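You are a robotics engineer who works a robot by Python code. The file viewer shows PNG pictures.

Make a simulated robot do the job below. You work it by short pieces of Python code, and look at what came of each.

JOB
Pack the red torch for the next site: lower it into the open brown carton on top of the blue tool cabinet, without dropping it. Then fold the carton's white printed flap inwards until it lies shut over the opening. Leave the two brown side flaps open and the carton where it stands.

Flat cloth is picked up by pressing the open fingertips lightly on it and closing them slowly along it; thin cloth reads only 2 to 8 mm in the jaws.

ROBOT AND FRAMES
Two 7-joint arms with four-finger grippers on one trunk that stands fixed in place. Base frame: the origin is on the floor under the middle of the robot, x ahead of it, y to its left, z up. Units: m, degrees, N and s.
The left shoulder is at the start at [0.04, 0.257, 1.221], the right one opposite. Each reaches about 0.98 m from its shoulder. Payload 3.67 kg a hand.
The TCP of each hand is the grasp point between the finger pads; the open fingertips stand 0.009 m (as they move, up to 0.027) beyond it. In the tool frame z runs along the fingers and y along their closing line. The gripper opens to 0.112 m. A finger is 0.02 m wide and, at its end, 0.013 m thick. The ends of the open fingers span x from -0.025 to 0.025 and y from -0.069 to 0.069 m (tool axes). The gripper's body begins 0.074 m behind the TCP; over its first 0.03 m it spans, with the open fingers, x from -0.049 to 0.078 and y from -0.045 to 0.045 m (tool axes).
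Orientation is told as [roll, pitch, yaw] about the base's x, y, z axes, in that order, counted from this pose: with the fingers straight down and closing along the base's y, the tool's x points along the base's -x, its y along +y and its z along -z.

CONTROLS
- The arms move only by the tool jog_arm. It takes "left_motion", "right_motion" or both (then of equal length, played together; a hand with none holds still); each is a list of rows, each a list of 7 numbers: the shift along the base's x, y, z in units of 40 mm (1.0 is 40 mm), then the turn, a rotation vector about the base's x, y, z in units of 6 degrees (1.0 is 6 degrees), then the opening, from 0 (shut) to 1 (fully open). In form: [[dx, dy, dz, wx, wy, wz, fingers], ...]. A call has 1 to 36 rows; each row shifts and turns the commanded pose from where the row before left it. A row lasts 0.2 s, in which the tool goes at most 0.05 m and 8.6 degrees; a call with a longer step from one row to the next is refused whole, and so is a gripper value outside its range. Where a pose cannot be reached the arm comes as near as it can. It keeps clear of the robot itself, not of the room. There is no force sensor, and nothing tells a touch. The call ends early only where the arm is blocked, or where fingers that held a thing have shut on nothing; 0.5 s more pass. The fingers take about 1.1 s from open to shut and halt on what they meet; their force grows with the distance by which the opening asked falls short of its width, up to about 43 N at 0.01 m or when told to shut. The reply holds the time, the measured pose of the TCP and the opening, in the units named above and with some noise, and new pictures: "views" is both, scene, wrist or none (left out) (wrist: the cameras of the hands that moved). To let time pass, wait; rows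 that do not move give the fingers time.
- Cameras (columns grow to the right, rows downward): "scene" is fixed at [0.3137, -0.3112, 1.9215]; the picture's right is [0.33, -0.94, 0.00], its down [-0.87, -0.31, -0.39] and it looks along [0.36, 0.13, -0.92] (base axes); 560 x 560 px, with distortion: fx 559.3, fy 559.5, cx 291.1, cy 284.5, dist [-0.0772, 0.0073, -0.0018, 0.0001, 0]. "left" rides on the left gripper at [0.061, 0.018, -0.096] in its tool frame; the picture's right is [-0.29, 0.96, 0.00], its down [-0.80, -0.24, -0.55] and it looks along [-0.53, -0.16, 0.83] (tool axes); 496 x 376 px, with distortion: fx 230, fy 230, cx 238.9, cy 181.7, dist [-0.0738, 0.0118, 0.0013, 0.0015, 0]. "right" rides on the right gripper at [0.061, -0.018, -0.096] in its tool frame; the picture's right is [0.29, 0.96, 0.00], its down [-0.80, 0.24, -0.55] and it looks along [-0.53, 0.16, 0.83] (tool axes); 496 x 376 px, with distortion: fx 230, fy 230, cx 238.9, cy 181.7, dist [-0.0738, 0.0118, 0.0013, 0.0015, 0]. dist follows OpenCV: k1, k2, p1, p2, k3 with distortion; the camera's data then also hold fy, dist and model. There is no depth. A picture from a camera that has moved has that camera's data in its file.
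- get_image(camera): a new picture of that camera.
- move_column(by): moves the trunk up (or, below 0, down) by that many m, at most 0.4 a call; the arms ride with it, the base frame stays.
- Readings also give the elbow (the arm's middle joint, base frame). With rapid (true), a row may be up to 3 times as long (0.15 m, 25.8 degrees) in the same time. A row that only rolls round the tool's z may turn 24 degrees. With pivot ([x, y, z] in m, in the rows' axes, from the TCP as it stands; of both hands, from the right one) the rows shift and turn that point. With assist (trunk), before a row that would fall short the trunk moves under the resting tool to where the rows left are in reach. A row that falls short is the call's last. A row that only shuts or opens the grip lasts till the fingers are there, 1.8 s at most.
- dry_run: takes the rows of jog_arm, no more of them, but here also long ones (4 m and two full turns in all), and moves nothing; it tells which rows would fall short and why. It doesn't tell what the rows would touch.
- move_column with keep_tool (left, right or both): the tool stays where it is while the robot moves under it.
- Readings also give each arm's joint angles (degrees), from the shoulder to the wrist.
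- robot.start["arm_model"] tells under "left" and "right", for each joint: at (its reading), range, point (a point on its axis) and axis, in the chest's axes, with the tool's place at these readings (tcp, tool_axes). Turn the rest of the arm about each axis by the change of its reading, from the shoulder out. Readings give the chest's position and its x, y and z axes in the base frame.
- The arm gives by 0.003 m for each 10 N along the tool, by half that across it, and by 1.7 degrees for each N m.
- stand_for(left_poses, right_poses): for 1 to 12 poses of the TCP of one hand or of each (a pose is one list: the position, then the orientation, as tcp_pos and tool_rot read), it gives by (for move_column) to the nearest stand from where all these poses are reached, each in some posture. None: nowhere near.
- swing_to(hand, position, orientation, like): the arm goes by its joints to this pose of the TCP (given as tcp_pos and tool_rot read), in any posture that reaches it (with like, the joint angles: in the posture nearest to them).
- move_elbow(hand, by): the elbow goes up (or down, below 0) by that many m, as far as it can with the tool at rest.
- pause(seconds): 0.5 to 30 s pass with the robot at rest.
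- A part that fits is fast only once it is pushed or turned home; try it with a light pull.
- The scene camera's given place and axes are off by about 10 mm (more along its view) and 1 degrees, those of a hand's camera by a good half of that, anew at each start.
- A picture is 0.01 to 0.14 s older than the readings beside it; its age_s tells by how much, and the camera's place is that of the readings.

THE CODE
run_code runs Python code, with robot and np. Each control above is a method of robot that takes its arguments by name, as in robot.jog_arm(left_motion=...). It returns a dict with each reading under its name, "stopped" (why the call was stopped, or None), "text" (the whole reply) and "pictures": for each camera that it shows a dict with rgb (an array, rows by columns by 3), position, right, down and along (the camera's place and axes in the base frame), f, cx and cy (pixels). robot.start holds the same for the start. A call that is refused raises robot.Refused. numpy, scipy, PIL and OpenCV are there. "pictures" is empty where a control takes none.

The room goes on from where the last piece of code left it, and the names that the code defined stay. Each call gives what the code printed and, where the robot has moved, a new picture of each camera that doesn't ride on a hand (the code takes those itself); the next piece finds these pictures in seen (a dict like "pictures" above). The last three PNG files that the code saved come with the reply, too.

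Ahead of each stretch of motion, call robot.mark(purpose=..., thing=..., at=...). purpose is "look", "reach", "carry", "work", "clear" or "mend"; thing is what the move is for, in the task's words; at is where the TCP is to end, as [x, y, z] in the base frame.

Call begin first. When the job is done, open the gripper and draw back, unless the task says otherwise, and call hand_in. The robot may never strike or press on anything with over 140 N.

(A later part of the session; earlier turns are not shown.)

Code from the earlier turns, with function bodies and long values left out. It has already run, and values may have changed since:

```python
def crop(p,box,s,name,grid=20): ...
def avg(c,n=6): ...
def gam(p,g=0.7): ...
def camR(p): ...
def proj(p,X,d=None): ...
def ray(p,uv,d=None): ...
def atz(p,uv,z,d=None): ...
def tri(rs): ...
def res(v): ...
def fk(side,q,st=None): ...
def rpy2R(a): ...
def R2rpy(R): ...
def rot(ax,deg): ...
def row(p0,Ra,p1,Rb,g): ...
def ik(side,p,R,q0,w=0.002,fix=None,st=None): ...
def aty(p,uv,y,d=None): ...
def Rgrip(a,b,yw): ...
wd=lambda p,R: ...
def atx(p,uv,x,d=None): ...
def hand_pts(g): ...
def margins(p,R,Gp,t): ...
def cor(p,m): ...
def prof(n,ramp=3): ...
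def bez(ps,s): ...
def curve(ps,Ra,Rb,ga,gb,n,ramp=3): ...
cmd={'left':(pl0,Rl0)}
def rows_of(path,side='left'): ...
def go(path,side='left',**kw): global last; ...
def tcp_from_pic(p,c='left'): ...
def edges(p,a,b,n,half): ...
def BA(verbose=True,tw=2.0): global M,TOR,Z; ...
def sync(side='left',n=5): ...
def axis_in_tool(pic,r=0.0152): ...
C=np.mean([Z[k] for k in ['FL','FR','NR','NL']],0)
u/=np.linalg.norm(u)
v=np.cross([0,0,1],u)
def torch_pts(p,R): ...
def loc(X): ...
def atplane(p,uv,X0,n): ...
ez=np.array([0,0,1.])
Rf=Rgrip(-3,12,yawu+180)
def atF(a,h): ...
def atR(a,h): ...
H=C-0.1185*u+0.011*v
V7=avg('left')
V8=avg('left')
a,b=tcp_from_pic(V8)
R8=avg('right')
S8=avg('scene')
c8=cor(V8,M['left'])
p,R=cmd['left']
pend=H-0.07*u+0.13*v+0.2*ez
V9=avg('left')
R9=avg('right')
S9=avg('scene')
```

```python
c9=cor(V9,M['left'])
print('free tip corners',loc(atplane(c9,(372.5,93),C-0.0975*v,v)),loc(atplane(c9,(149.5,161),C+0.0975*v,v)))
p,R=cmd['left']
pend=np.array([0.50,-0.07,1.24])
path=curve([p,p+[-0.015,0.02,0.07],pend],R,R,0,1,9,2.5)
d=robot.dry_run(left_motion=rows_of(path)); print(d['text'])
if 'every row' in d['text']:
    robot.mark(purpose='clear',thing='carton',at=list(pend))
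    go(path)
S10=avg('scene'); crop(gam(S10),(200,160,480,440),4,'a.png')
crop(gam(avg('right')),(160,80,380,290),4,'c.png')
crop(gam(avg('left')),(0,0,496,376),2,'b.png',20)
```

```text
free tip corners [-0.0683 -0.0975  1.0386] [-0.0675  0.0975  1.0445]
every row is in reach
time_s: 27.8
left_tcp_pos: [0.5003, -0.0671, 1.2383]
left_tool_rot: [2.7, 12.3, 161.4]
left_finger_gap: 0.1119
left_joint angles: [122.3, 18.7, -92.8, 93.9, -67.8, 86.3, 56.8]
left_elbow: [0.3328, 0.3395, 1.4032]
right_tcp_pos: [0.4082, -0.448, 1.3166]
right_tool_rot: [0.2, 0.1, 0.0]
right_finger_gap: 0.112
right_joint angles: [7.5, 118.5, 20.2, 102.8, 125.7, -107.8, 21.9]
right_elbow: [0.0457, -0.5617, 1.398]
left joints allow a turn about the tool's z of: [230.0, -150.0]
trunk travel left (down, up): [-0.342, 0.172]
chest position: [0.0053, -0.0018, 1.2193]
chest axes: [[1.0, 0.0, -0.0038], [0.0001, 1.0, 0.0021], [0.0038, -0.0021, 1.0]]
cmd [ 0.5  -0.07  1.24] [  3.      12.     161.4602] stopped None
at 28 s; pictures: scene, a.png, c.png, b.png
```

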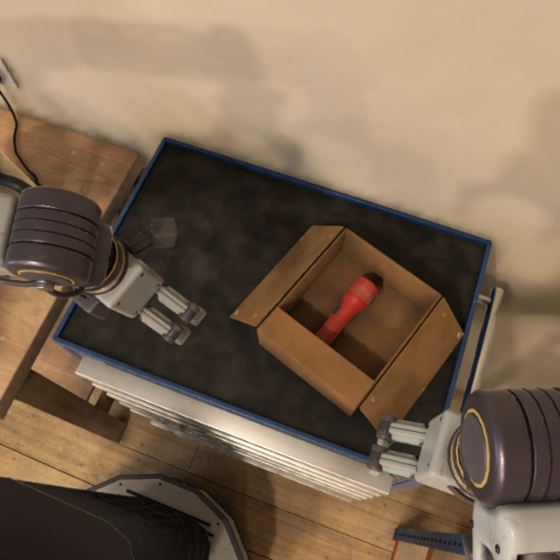

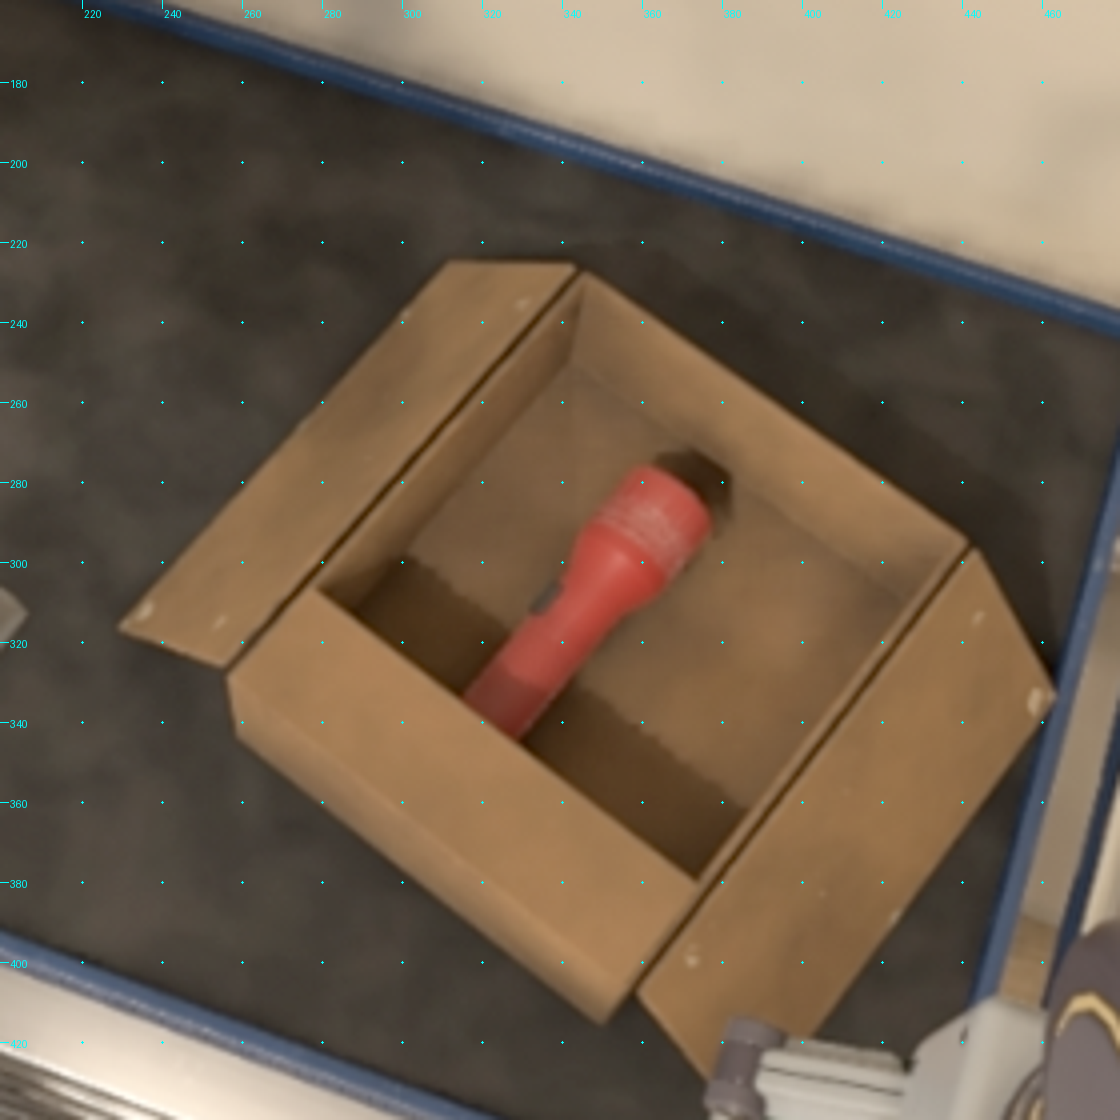

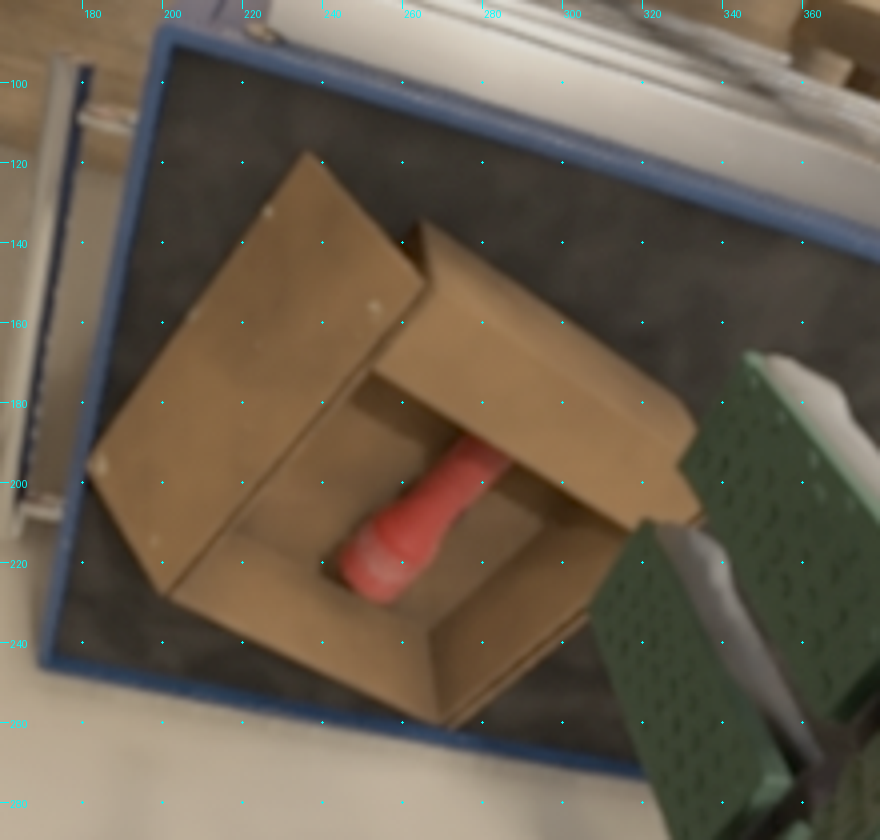

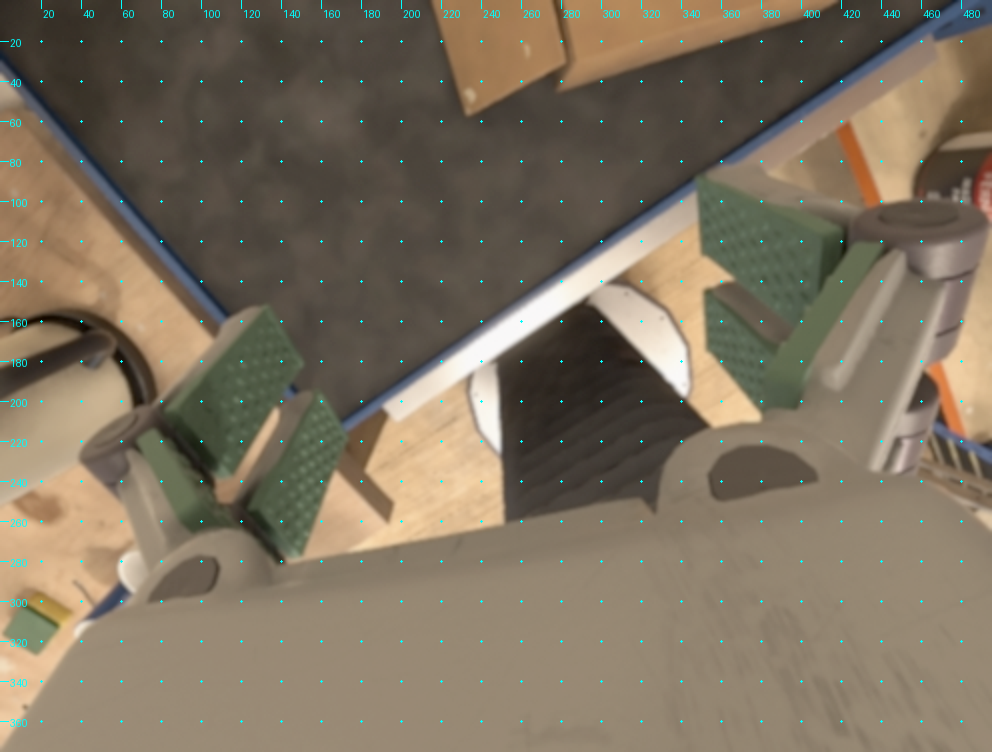

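Request:
hand_in()

```text
Handed in.
```

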